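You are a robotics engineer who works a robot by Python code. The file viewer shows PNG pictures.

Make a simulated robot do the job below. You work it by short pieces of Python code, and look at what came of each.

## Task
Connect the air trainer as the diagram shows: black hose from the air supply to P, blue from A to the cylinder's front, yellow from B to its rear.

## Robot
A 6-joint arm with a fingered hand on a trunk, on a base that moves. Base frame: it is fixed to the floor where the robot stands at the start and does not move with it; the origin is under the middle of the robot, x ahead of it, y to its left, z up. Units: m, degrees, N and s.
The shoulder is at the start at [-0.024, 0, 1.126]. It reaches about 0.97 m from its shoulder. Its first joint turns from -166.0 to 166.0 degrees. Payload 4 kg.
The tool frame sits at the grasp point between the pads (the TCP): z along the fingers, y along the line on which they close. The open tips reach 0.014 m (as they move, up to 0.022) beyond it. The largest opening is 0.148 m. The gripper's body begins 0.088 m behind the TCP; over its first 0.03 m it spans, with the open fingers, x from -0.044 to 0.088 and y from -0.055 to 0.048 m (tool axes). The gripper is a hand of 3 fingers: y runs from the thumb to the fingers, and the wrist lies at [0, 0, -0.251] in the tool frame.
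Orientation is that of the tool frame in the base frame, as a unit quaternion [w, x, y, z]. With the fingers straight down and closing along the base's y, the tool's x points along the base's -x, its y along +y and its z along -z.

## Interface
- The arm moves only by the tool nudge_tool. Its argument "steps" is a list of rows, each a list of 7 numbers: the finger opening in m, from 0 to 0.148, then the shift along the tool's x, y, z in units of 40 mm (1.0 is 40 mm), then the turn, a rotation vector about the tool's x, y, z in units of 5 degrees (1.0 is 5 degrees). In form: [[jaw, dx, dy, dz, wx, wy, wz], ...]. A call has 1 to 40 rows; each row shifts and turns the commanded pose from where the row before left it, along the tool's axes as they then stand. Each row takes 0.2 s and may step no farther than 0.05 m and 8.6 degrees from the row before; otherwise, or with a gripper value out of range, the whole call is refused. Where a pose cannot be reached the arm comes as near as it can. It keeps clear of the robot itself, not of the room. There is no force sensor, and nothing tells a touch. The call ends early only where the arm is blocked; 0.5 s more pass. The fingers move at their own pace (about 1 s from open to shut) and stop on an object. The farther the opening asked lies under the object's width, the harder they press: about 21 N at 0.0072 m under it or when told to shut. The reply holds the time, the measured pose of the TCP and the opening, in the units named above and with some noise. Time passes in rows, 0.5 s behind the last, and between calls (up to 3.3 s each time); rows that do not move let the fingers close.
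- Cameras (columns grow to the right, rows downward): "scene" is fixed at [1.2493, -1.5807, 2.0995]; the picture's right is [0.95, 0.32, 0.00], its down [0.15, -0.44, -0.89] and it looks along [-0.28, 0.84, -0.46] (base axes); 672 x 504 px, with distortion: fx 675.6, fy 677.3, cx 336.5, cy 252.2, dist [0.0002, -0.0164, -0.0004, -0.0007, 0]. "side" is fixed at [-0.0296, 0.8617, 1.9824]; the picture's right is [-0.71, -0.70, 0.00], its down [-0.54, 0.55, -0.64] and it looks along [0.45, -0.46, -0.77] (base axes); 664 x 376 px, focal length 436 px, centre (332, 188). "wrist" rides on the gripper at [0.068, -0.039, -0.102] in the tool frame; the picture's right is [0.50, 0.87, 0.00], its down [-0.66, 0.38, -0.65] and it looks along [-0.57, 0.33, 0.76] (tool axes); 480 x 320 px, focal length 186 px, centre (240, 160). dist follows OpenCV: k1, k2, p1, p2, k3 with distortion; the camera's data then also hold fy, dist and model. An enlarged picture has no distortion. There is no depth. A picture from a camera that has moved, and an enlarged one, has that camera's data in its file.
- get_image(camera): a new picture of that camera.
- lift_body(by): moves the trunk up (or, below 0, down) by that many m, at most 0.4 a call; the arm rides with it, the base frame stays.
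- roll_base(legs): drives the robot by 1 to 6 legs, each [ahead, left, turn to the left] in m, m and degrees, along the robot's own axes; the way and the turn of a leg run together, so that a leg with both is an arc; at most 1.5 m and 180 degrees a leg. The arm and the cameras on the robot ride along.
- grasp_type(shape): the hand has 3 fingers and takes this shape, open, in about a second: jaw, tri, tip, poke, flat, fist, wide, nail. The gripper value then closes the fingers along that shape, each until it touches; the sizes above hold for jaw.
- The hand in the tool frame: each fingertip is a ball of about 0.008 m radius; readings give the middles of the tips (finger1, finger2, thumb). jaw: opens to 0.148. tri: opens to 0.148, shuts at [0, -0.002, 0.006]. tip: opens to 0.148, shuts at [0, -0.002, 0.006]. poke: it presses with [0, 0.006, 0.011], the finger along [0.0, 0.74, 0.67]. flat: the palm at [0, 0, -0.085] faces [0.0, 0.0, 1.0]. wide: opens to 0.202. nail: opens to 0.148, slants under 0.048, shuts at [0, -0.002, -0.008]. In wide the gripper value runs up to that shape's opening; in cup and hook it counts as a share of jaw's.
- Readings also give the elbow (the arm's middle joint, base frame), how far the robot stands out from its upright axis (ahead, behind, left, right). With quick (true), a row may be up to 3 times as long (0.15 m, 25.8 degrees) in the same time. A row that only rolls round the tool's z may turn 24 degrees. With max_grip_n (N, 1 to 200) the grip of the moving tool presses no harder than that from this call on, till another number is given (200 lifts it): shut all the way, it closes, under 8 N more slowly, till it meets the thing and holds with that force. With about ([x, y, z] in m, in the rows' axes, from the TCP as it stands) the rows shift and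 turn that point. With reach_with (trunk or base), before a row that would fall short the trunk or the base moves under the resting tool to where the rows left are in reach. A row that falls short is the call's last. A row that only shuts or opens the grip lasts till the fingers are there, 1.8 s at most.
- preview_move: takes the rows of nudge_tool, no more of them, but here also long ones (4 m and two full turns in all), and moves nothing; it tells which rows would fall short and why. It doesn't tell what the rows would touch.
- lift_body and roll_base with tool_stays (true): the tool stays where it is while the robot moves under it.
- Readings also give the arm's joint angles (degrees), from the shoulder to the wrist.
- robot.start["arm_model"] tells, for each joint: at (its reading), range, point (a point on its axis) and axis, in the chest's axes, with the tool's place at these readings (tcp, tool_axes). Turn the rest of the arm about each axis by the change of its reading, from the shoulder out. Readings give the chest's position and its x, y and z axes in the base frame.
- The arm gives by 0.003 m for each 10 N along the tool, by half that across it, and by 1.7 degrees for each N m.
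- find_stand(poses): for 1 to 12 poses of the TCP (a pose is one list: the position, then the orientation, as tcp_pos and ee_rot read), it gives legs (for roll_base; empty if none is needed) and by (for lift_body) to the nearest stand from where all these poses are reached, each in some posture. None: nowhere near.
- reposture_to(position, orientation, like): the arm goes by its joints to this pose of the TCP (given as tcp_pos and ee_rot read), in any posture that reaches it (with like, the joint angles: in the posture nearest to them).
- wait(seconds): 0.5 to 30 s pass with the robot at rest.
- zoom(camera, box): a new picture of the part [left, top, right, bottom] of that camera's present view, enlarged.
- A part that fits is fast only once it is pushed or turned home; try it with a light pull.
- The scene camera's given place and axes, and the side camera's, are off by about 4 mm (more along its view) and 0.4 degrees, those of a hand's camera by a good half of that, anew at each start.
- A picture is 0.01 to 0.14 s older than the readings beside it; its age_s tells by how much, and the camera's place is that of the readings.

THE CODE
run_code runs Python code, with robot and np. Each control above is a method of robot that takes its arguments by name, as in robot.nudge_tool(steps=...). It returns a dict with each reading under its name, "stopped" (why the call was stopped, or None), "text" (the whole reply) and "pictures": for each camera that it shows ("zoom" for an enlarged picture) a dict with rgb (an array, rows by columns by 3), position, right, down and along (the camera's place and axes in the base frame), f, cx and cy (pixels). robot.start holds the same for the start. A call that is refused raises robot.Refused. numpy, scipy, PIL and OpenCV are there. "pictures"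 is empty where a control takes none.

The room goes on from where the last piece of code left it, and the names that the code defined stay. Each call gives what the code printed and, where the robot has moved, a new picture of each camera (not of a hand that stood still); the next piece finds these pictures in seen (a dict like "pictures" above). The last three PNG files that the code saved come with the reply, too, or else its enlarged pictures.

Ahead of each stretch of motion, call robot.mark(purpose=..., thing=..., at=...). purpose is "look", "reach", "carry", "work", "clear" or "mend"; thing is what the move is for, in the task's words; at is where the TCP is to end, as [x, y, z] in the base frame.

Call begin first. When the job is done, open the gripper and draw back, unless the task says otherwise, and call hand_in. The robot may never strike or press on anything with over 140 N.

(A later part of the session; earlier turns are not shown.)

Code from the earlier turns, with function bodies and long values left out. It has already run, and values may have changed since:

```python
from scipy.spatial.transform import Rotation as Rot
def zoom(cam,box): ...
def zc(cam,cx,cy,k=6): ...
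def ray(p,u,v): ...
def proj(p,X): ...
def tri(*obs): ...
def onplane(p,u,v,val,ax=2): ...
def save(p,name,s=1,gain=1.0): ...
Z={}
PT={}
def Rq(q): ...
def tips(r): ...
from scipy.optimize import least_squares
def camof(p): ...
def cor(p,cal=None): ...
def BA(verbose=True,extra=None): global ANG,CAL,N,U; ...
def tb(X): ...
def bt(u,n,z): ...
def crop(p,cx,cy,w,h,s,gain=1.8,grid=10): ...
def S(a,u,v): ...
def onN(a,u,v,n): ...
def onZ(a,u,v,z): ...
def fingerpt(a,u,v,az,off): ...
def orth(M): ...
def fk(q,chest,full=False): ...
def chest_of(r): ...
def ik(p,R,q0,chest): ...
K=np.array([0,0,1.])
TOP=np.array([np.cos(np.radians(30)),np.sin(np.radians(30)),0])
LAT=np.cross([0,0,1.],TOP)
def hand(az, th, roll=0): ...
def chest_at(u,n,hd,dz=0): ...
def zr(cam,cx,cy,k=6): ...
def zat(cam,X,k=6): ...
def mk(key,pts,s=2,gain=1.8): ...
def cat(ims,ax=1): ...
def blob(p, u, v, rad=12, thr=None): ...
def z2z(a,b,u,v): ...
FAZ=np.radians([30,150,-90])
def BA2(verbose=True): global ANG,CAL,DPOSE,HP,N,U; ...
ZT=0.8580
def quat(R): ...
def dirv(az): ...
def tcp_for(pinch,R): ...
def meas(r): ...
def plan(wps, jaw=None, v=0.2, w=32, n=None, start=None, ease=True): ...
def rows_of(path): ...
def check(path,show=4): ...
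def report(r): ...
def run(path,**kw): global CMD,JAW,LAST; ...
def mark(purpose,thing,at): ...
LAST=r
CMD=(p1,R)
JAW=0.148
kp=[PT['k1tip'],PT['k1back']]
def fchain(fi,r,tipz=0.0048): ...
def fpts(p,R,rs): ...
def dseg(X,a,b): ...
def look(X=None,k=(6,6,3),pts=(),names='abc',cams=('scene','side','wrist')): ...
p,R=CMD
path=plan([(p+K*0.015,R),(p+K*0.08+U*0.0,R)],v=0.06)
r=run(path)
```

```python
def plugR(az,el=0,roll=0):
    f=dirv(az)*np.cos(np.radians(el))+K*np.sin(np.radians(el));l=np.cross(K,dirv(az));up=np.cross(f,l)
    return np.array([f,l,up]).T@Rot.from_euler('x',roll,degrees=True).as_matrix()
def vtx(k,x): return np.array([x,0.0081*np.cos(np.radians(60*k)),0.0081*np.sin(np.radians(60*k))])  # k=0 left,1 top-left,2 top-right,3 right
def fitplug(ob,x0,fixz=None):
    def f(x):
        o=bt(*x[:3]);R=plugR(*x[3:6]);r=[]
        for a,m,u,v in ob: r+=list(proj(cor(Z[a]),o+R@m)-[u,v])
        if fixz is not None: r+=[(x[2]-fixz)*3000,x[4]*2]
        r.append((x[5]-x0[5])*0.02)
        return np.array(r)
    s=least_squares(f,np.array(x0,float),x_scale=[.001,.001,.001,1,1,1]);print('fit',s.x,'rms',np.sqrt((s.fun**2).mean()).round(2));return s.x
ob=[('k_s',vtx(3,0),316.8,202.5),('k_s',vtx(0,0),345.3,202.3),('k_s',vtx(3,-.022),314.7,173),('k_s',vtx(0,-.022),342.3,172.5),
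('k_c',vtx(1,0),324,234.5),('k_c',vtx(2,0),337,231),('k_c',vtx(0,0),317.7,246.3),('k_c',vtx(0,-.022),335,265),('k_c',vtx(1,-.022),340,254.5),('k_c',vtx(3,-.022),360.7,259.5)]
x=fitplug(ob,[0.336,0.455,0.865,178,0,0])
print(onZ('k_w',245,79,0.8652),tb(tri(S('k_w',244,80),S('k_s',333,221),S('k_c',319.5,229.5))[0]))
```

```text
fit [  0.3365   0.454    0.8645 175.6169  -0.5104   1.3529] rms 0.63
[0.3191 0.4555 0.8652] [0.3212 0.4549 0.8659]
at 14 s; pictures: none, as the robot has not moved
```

```python
R=hand(168,40);midO=-0.0117*TOP+0.006*K
p=bt(0.3530,0.4530,ZT+0.0075)-R@midO
mark('mend','black hose',p)
path=plan([(p+K*0.03,R),(p+K*0.008,R)],jaw=0.032,v=0.07,w=25)
path+=[(p+K*0.004,R,0.032),(p+K*0.001,R,0.032),(p,R,0.032)]
check(path);r=run(path)
print([tb(x) for x in tips(r)])
o=look(pts=list(tips(r)),cams=('side','wrist'),k=(6,3))
```

```text
11 rows; max joint step [1. 2. 0. 1. 1. 5. 1.] min|j6| 61.0 end [  48.   39.    0.  111. -137.  -61.   79.]
t 16.9 stopped None tcp [347.5297 454.0414 880.7   ] err mm [-0.4758 -0.0202  3.0831] err deg [-0.28  0.12  0.23]
 grip 0.0321 tips(top,lat,z) [[22.8, 1.4, 5.9], [-11.4, 21.4, 5.3], [-10.7, -19.1, 4.5]] q [48.0, 38.9, 0.0, 111.0, -137.8, -61.2, 79.6]
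[array([0.327 , 0.4598, 0.8909]), array([0.3571, 0.4738, 0.8692]), array([0.3488, 0.4342, 0.8705])]
at 17 s; pictures: scene, wrist, side, a.png, b.png
```

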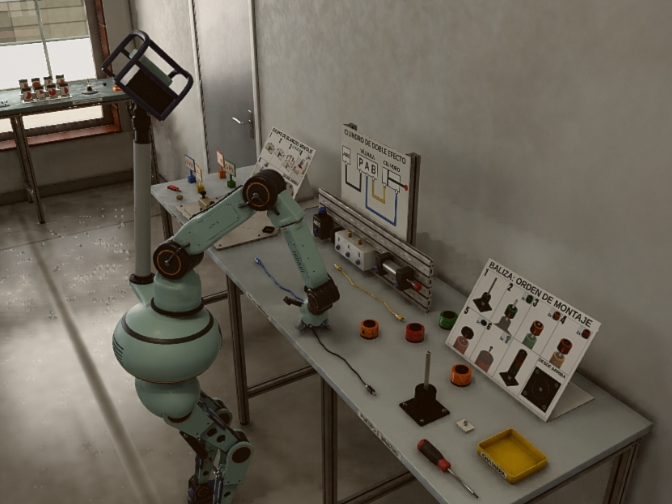

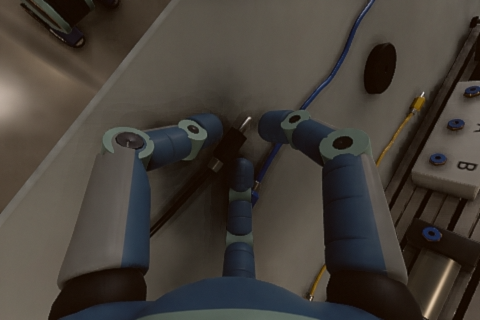

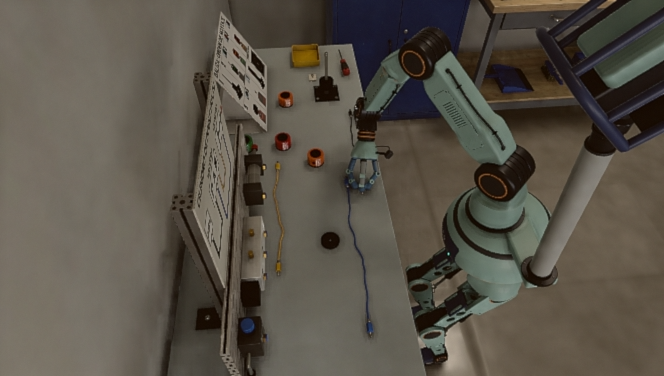

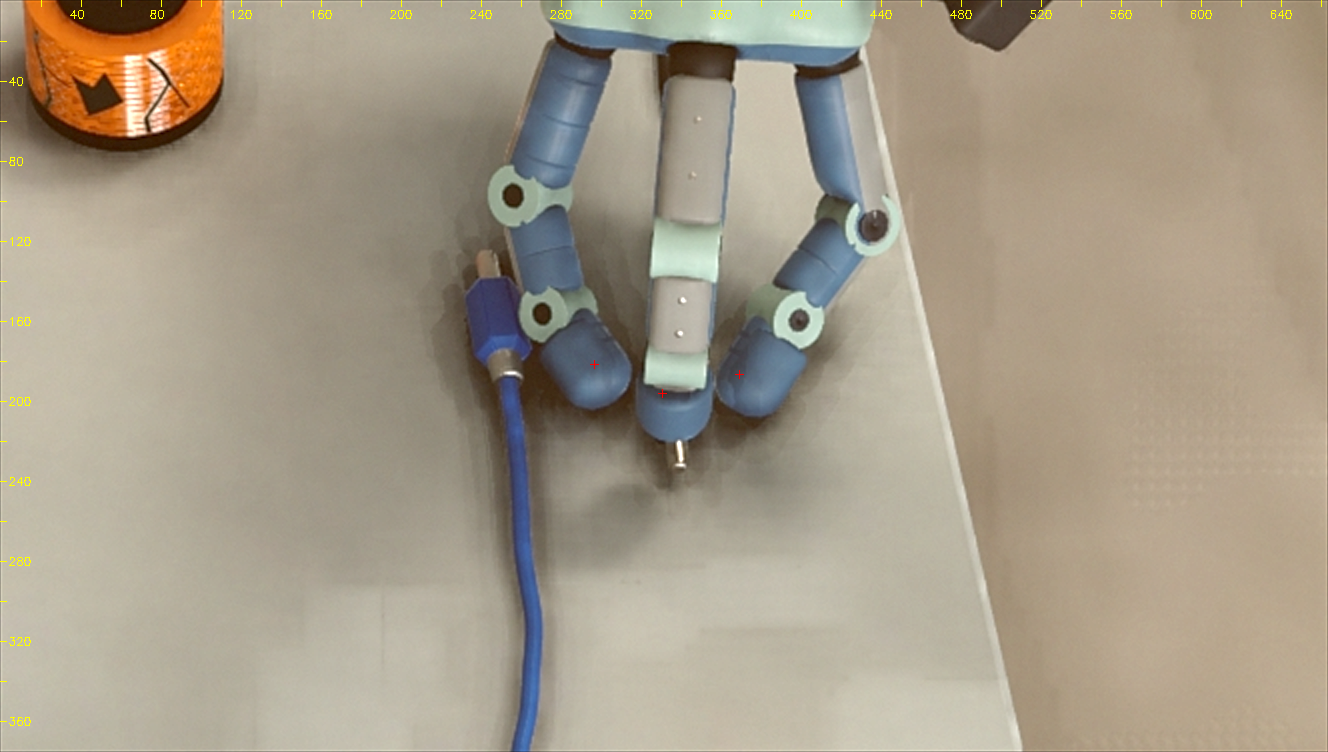

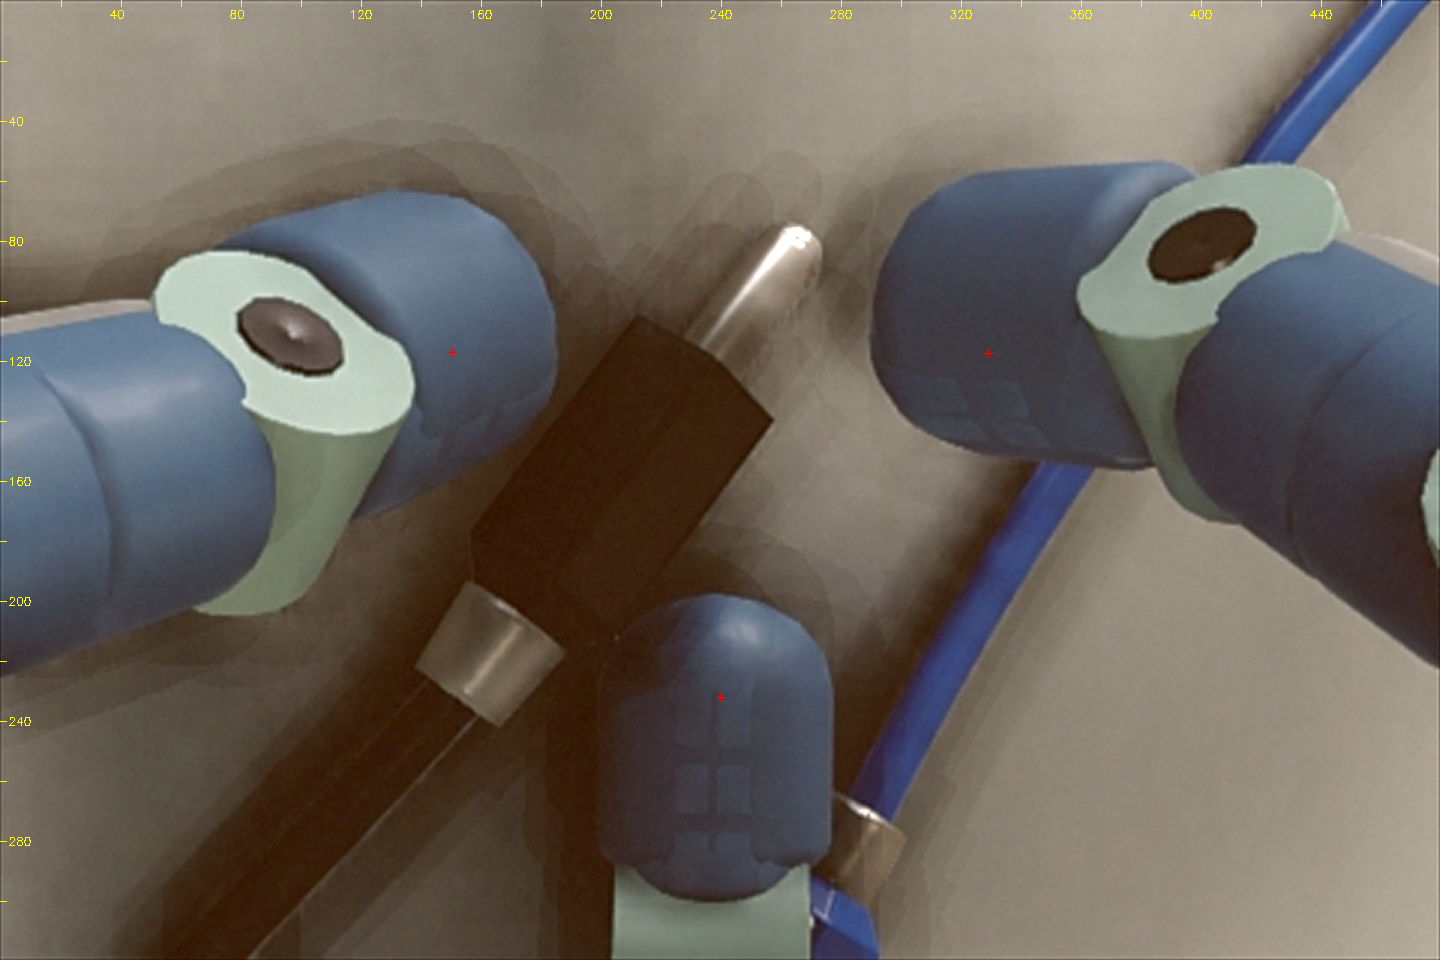

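```python
mark('mend','black hose',CMD[0])
r=run([(CMD[0],CMD[1],0.012)]+[(CMD[0],CMD[1],0.012)]*2,max_grip_n=14)
print([tb(x) for x in tips(r)])
o=look(pts=list(tips(r)),cams=('side','wrist'),k=(6,3))
```

```text
t 18.0 stopped None tcp [348.7457 454.9253 877.4   ] err mm [ 0.7402  0.8637 -0.2169] err deg [ 0.07 -0.15 -0.04]
 grip 0.0196 tips(top,lat,z) [[8.0, -1.0, 1.6], [-4.0, 11.5, 3.2], [-6.1, -11.0, 3.1]] q [47.9, 39.1, 0.0, 111.1, -137.4, -60.8, 79.0]
[array([0.3416, 0.4554, 0.8813]), array([0.3521, 0.466 , 0.8724]), array([0.3491, 0.4436, 0.8711])]
at 18 s; pictures: scene, wrist, side, a.png, b.png
```

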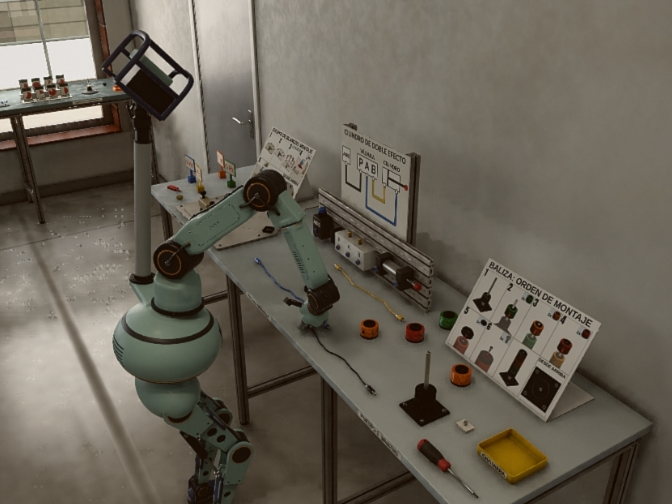

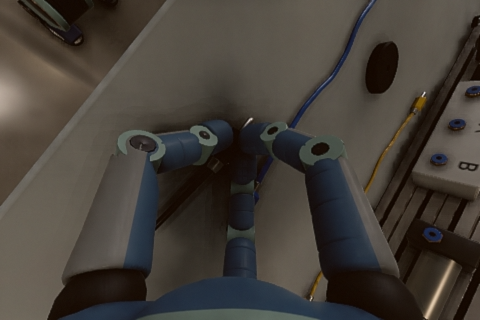

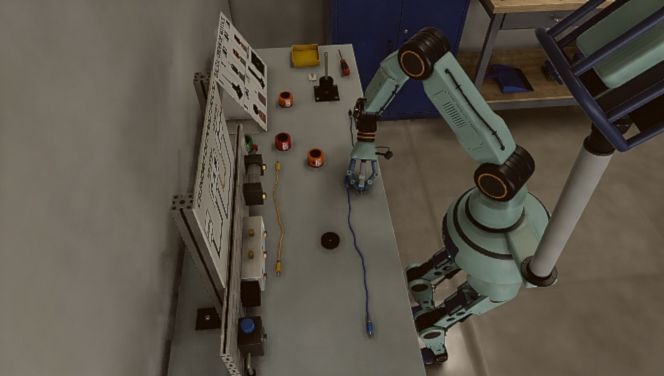

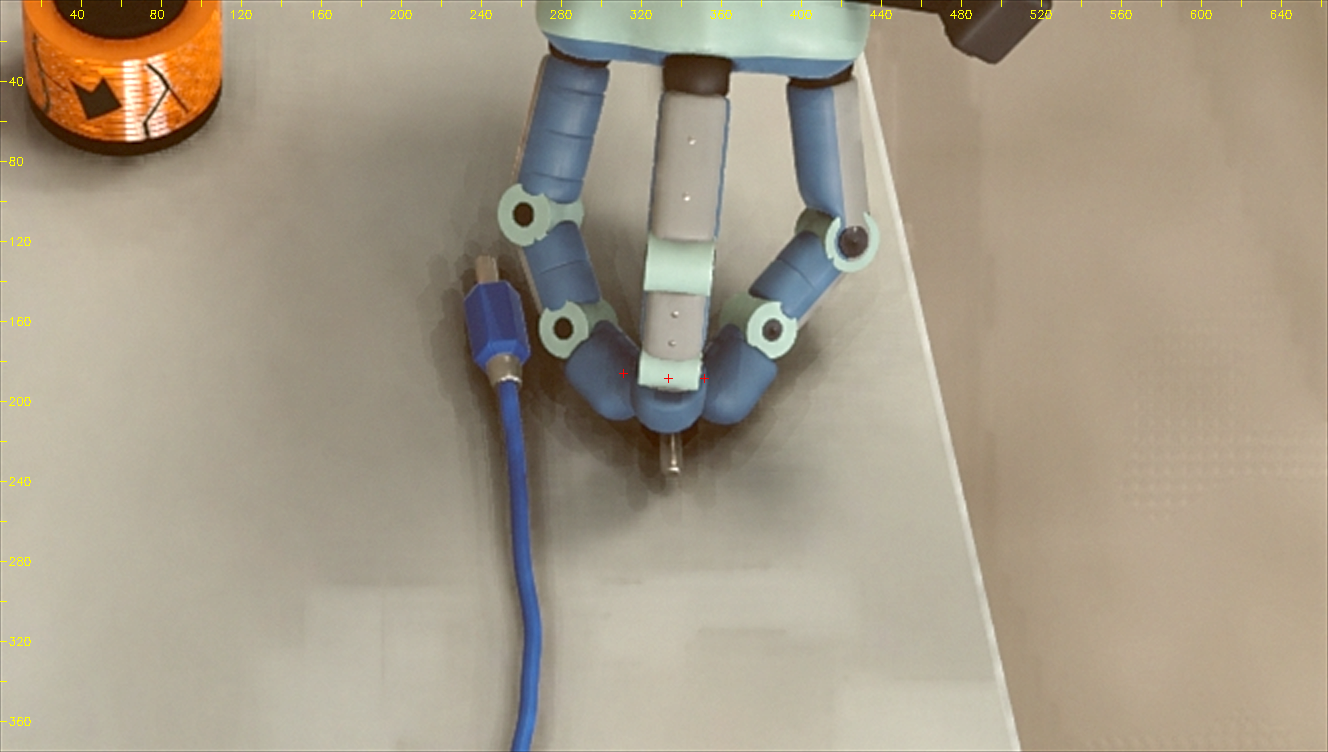

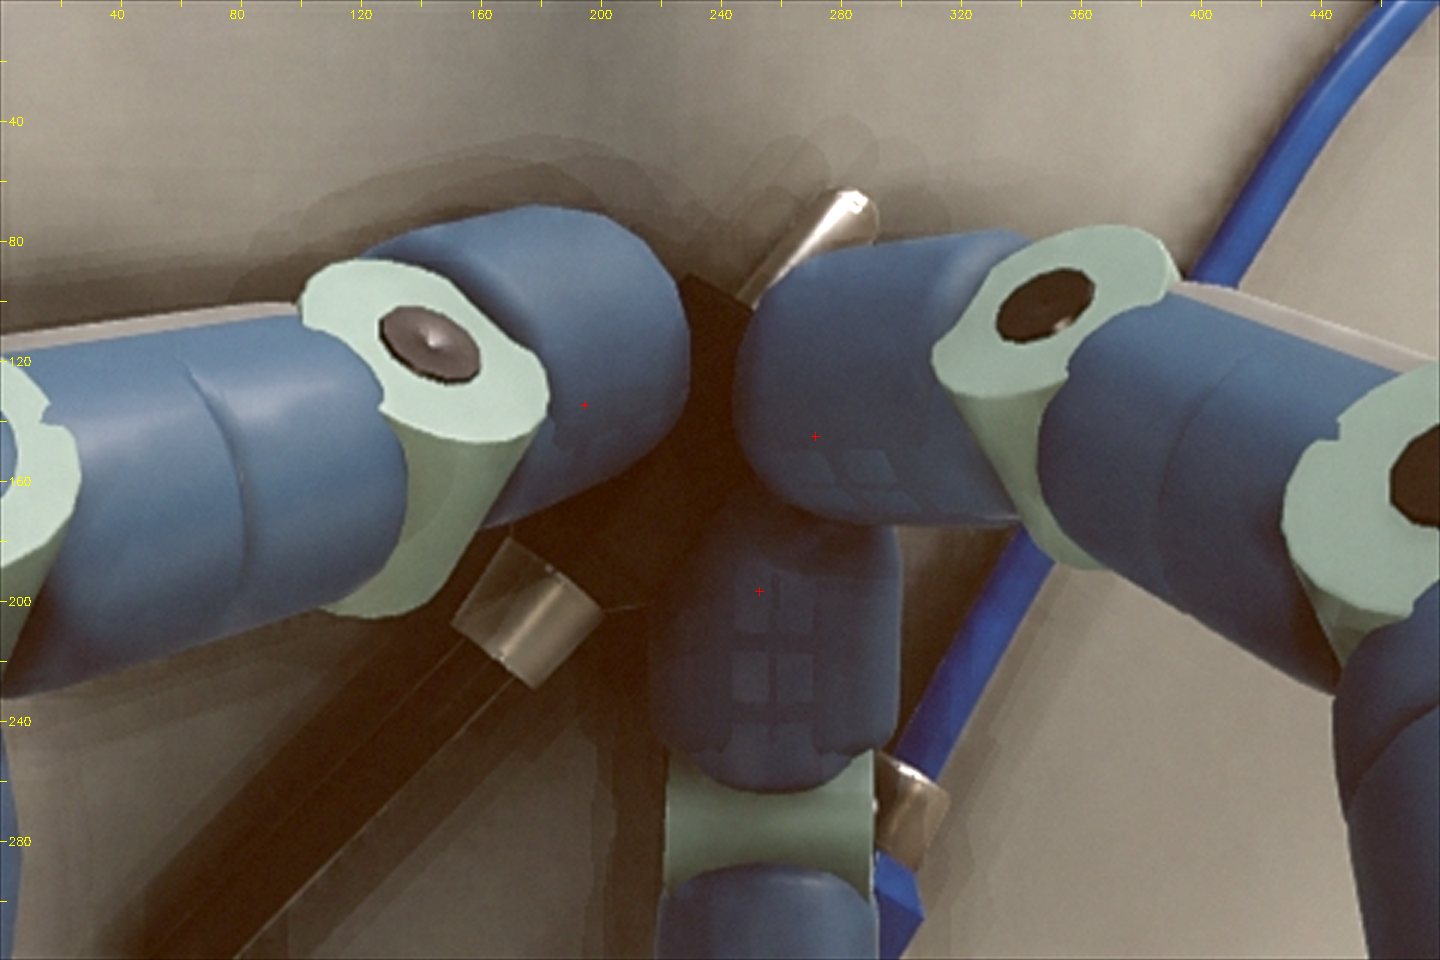

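```python
print('tip before',tb(tri(S('si',336,234.5),S('wr',285,67))[0]),tri(S('si',336,234.5),S('wr',285,67))[1])
p,R=CMD
mark('carry','black hose',p+K*0.015)
r=run([(p+K*z,R,JAW) for z in (0.002,0.006,0.011,0.015)])
print([tb(x) for x in tips(r)])
o=look(pts=list(tips(r)),cams=('side','wrist'),k=(6,3))
```

```text
tip before [0.3208 0.4562 0.867 ] [6.014159497794444e-06, 6.0141594977409945e-06]
t 19.3 stopped None tcp [346.4792 455.7695 893.5   ] err mm [-1.5264  1.7079  0.8831] err deg [ 0.11 -0.15  0.07]
 grip 0.0146 tips(top,lat,z) [[6.3, 0.5, 2.4], [-6.1, 11.2, 4.9], [-6.4, -11.2, 4.2]] q [48.1, 37.1, 0.0, 111.5, -138.0, -62.0, 80.1]
[array([0.3403, 0.4576, 0.8957]), array([0.3503, 0.4664, 0.8858]), array([0.3464, 0.4444, 0.8861])]
at 19 s; pictures: scene, wrist, side, a.png, b.png
```

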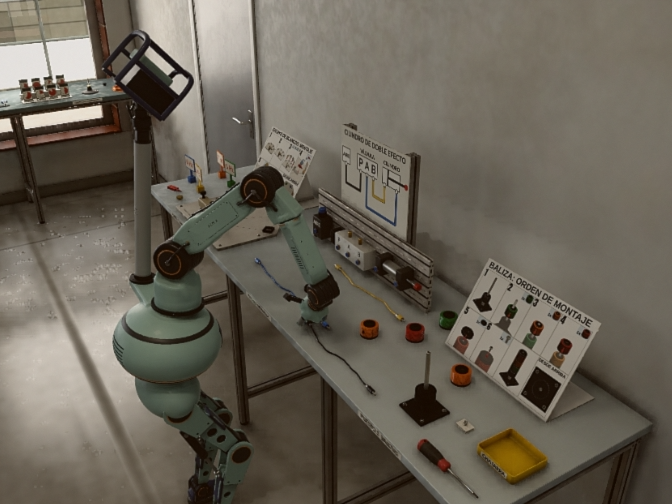

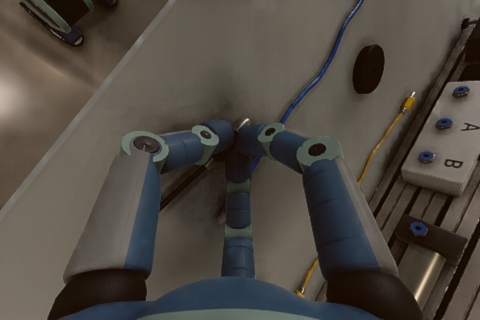

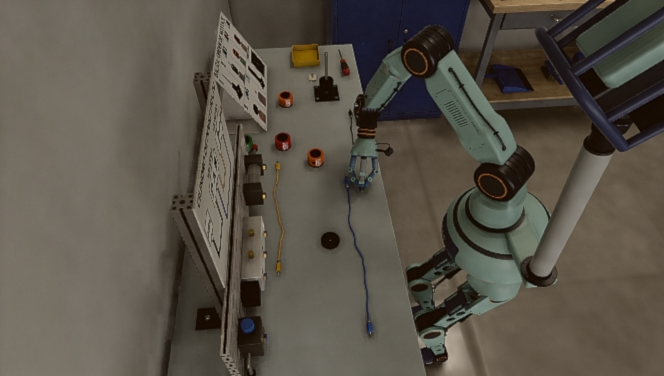

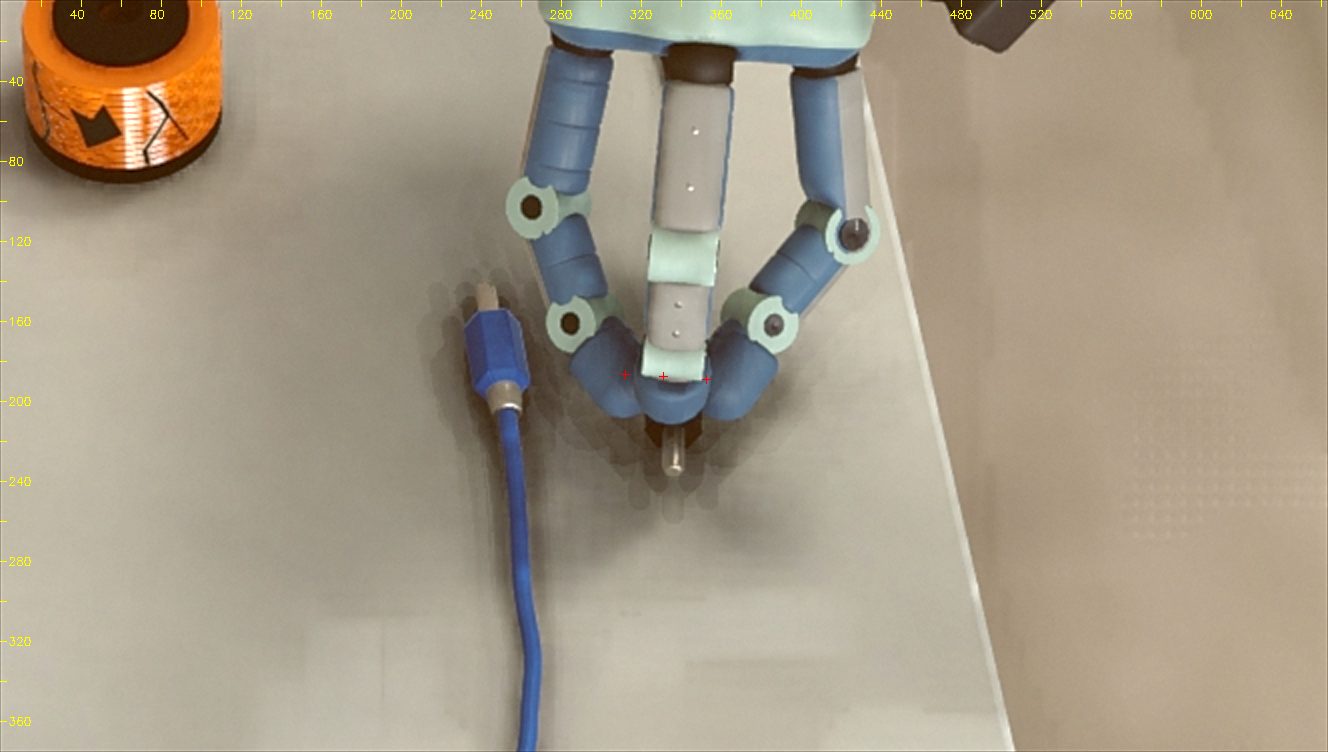

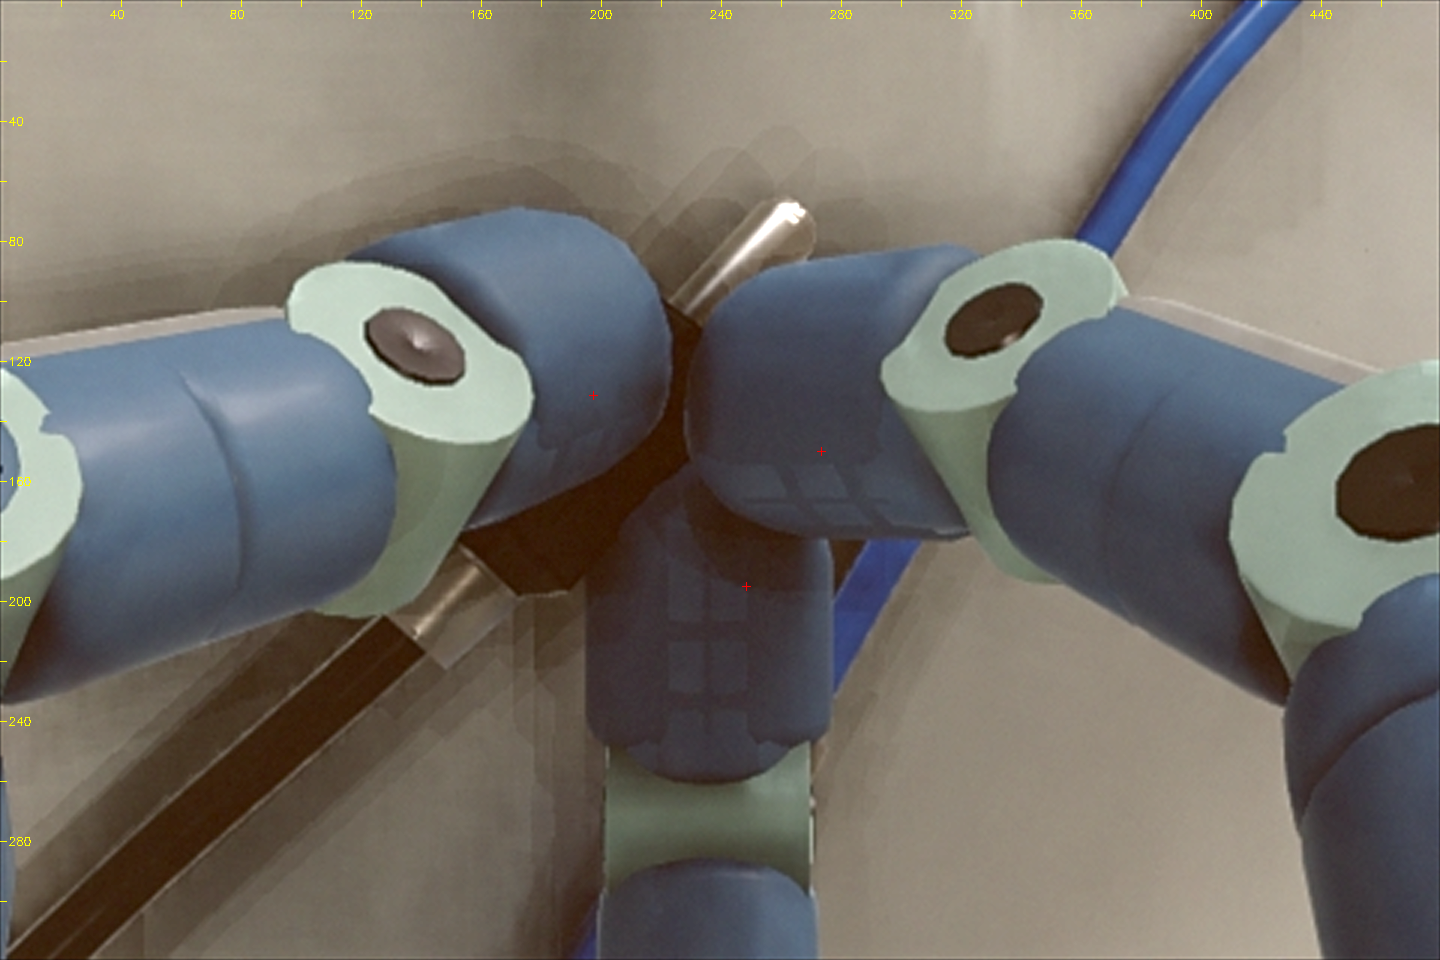

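```python
X=tips(LAST).mean(0)
Z['g_w']=zc('wrist',236,142,4.5);Z['g_s']=zat('side',X);Z['g_c']=zat('scene',X)
save(crop(Z['g_w'],240,160,480,320,3,gain=3,grid=20),'a.png')
save(cat([crop(Z['g_s'],334,200,110,120,6,gain=2.5),crop(Z['g_c'],336,270,120,120,6,gain=2.5)]),'b.png')
```

```text
at 19 s; pictures: a.png, b.png
```

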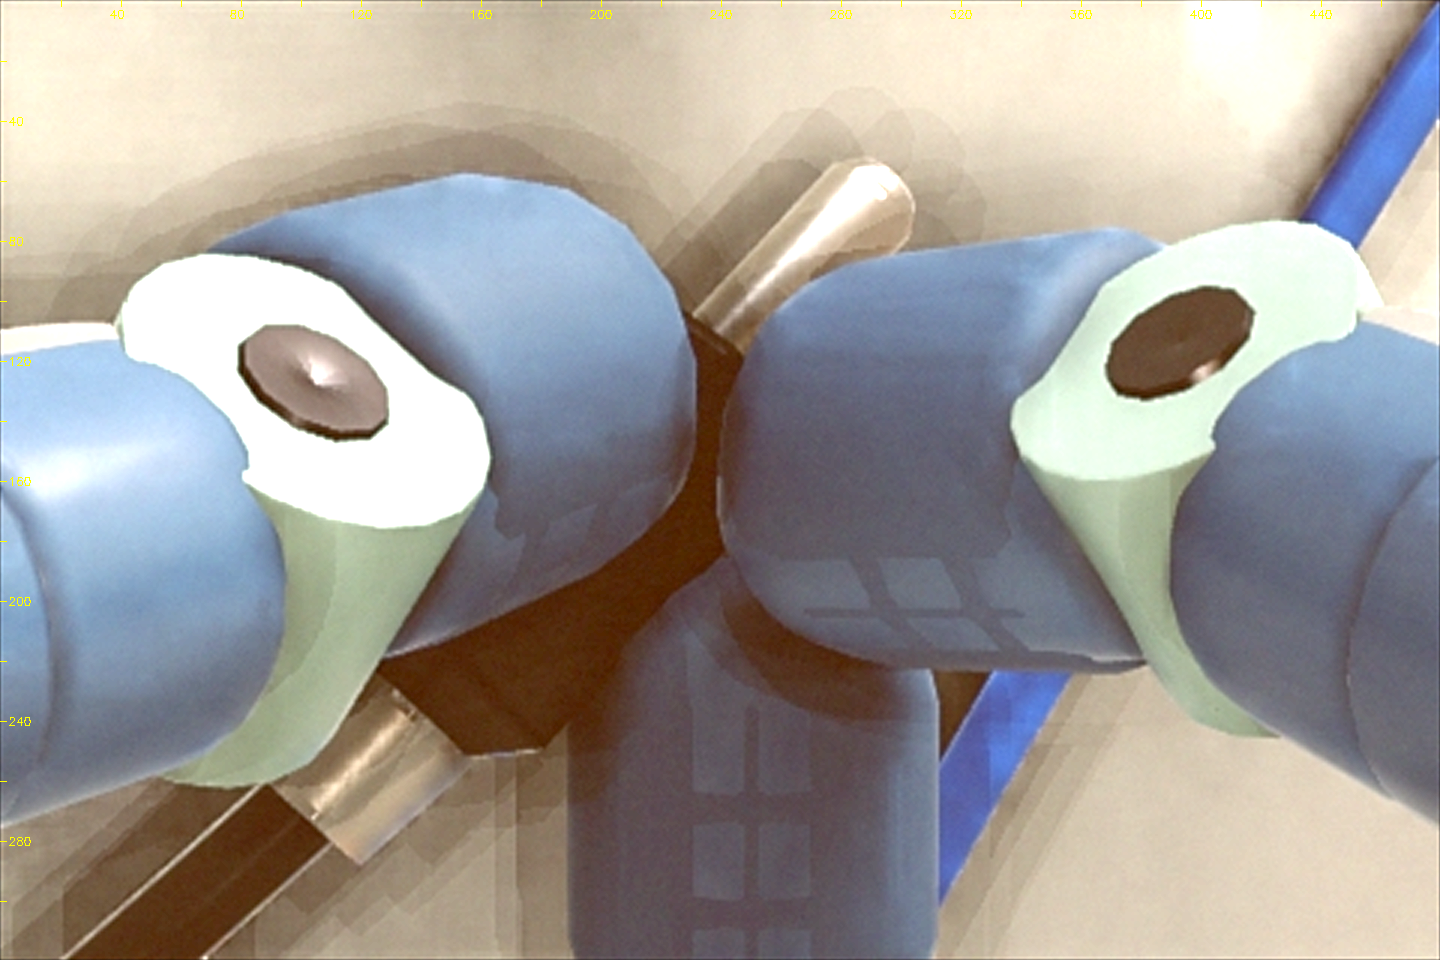

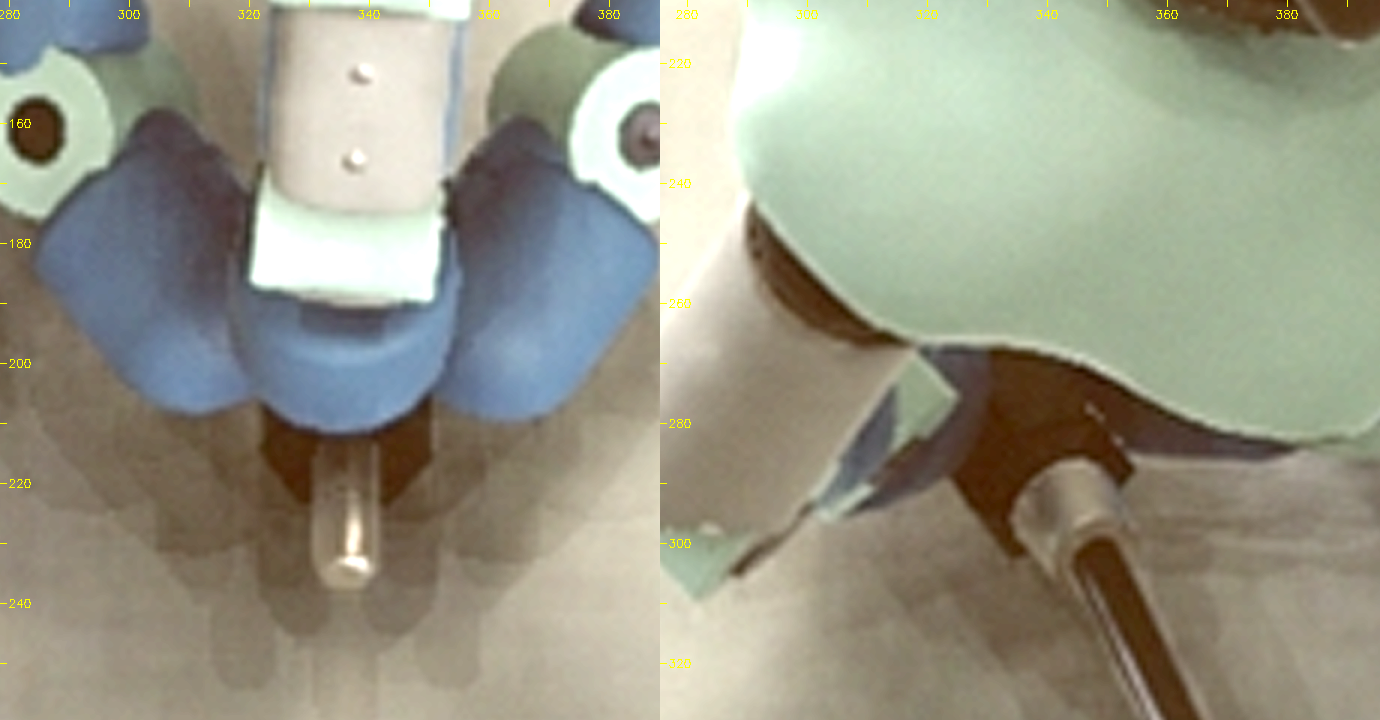

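```python
nose,e1=tri(S('g_w',290,68),S('g_s',336.5,232));fer,e2=tri(S('g_w',104,271),S('g_c',346,300))
print(tb(nose),e1,tb(fer),e2)
a=nose-fer;print(np.linalg.norm(a));a/=np.linalg.norm(a);at_=tb(a);print('az',np.degrees(np.arctan2(at_[1],at_[0])),'el',np.degrees(np.arcsin(a[2])))
p,R=meas(LAST);B_=np.array([TOP,LAT,K])
print('nose tool',B_@R.T@(nose-p)*1000,'fer tool',B_@R.T@(fer-p)*1000,'axis',B_@R.T@a)
up=K-a*(a@K);up/=np.linalg.norm(up);l=np.cross(up,a)
for t_ in tips(LAST): d=t_-(nose-a*0.012);print('tip rel hex front',d@a*1000,d@l*1000,d@up*1000)
```

```text
[0.3235 0.4559 0.8776] [0.00020486924660649748, 0.00020486924660651472] [0.3683 0.4498 0.8741] [0.00047034774034112405, 0.00047034774034127394]
0.045380458561784784
az 172.23163091919767 el 4.460158052541048
nose tool [ 7.1168 -4.6425 26.625 ] fer tool [-29.7802  -1.3647   0.4094] axis [ 0.8131 -0.0722  0.5777]
tip rel hex front -3.028481574166777 -3.9286723232190957 19.309305514260377
tip rel hex front -12.470263038789394 -13.995627993313724 10.14583639439859
tip rel hex front -11.51355311827228 8.333518538247052 10.355410486486806
at 19 s; pictures: none, as the robot has not moved
```

```python
def rel(X): d=X-(nose-a*0.012);return np.array([d@a,d@l,d@up])*1000
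c,e=tri(S('g_w',176,122),S('g_s',363,193));print('thumb dome',rel(c),e,B_@R.T@(c-p)*1000)
c,e=tri(S('g_w',252,240),S('g_s',310,192));print('f2 dome',rel(c),e,B_@R.T@(c-p)*1000)
c,e=tri(S('g_w',298,152),S('g_s',336,193));print('f1 dome',rel(c),e,B_@R.T@(c-p)*1000)
P0,R0m=meas(LAST);R0=Rot.from_matrix(R0m)
for aa,f,nm,u,v,off in [('g_w',2,'dip',105,125,.008),('g_w',0,'dip',393,113,.0084),('g_s',1,'dip',285,160.5,.0084),('g_s',2,'dip',386,162,.008),('g_s',1,'pip',265.5,103,.009),('g_s',2,'pip',427,116,.0095)]:
    print(aa,f,nm,fingerpt(aa,u,v,FAZ[f],off))
```

```text
thumb dome [-10.1124  13.6292   9.3813] [0.0005643172132501175, 0.0005643172132504058] [ -6.1623 -16.5625   5.5465]
f2 dome [-13.1598 -14.6809   5.0027] [0.000356507002081433, 0.00035650700208151486] [-9.6445 11.8574  8.7256]
f1 dome [-0.9682 -1.1175 17.2416] [0.00022045678233408952, 0.00022045678233409633] [ 6.6276 -2.4516  5.1388]
g_w 2 dip [ 27.9152 -11.2092]
g_w 0 dip [23.2458 -5.1762]
g_s 1 dip [26.7378 -8.4211]
g_s 2 dip [ 27.8094 -12.4339]
g_s 1 pip [ 42.1429 -38.3929]
g_s 2 pip [ 50.3527 -38.5135]
at 19 s; pictures: none, as the robot has not moved
```

```python
midC=-0.0062*TOP+0.0045*K
pc=CMD[0]+CMD[1]@midC;print(tb(pc))
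R=hand(168,48)
def at(z): return np.array([pc[0],pc[1],z])-R@midC
mark('mend','black hose',at(ZT+0.009))
path=plan([(at(ZT+0.017),R)],v=0.03,w=14,n=3)+[(at(ZT+z),R,JAW) for z in (0.014,0.011,0.009,0.009)]
check(path);r=run(path)
print([tb(x) for x in tips(r)])
def grip_look(k=4.5):
    X=tips(LAST).mean(0)
    Z['g_w']=zc('wrist',240,142,k);Z['g_s']=zat('side',X);Z['g_c']=zat('scene',X)
    save(crop(Z['g_w'],240,160,480,320,3,gain=2.6,grid=20),'a.png')
    save(cat([crop(Z['g_s'],332,195,130,130,5,gain=2.3),crop(Z['g_c'],336,260,130,130,5,gain=2.3)]),'b.png')
grip_look()
```

```text
[0.3498 0.4537 0.8852]
7 rows; max joint step [1. 3. 0. 2. 1. 4. 2.] min|j6| 64.0 end [  50.   44.    0.  107. -136.  -68.   76.]
t 21.2 stopped None tcp [349.8604 453.1204 879.1   ] err mm [ 0.8253 -0.7223  4.4814] err deg [-0.03  0.23  0.  ]
 grip 0.0113 tips(top,lat,z) [[8.7, 0.2, 4.3], [-4.1, 13.3, 4.8], [-5.5, -10.2, 4.5]] q [50.3, 43.8, 0.0, 106.7, -136.3, -69.1, 76.7]
[array([0.3411, 0.4552, 0.8827]), array([0.3518, 0.4663, 0.8728]), array([0.3481, 0.4431, 0.872 ])]
at 21 s; pictures: scene, wrist, side, a.png, b.png
```

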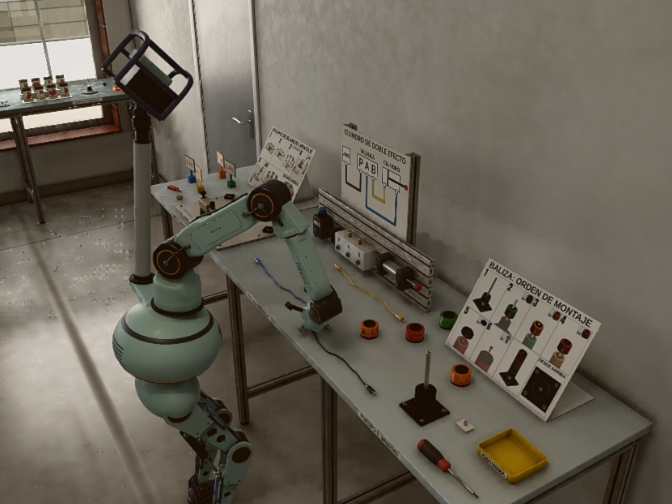

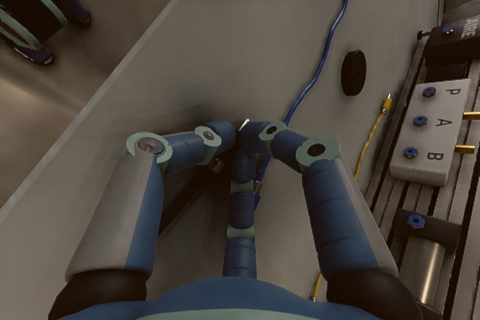

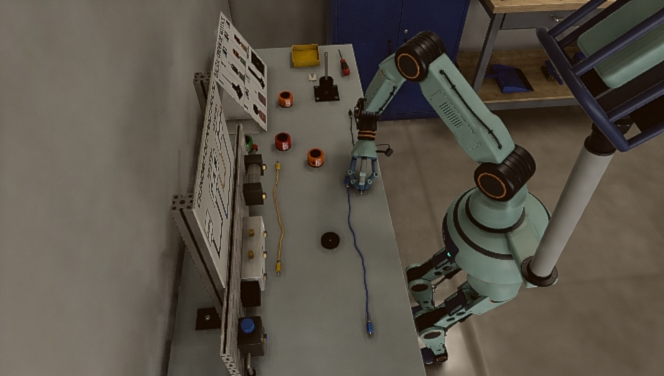

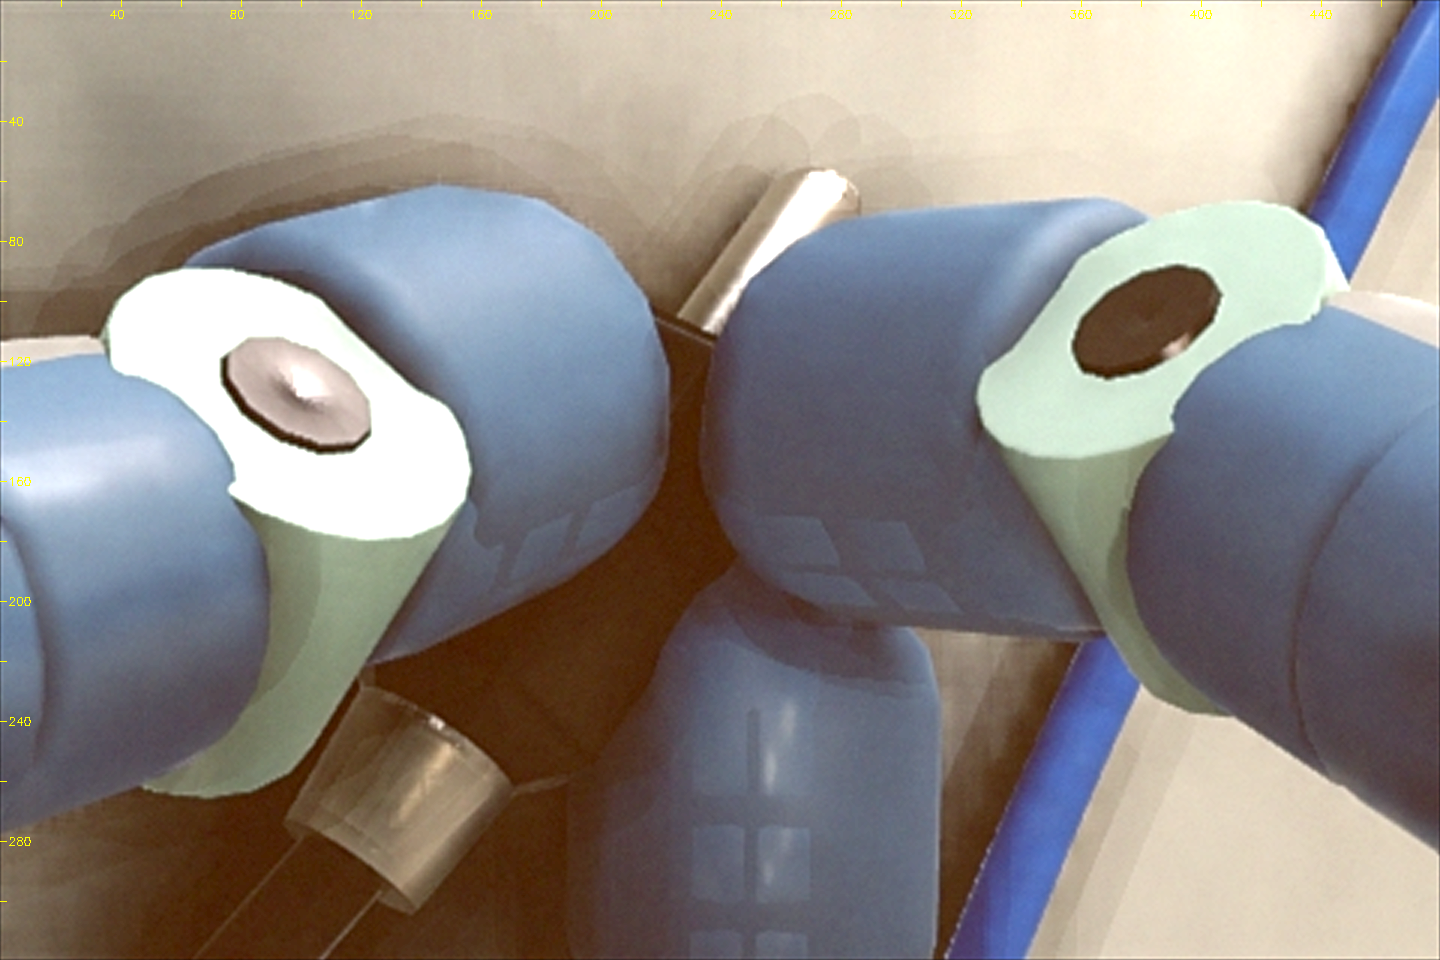

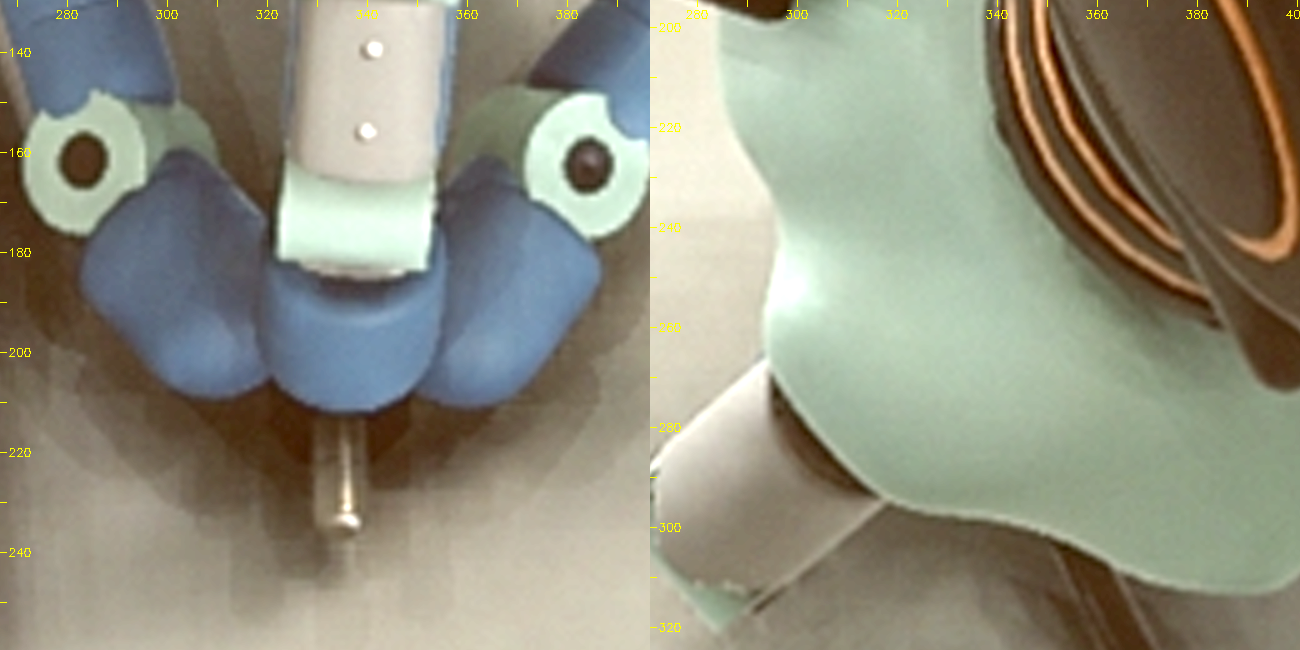

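```python
p,R=CMD
mark('carry','black hose',bt(0.36,0.47,1.02))
path=[(p+K*z,R,JAW) for z in (0.003,0.008,0.016)]
path+=plan([(p+K*0.06+U*0.003,R),(bt(0.365,0.465,1.02),hand(165,52))],v=0.12,start=path[-1][:2])
check(path);r=run(path)
grip_look()
Z['v']=zc('scene',330,330,3.5);save(crop(Z['v'],336,253,672,506,2,grid=0),'c.png')
```

```text
11 rows; max joint step [1. 3. 0. 1. 1. 3. 2.] min|j6| 69.0 end [  53.   31.    0.  104. -137.  -85.   88.]
t 23.7 stopped None tcp [ 365.7707  464.9574 1020.5   ] err mm [ 0.7707 -0.0426  0.5   ] err deg [ 0.21 -0.01  0.06]
 grip 0.011 tips(top,lat,z) [[13.9, -0.2, 5.1], [-7.2, 11.5, 5.4], [-7.1, -12.1, 5.8]] q [53.6, 30.7, 0.0, 103.7, -137.3, -85.0, 87.4]
at 24 s; pictures: scene, wrist, side, a.png, b.png, c.png
```

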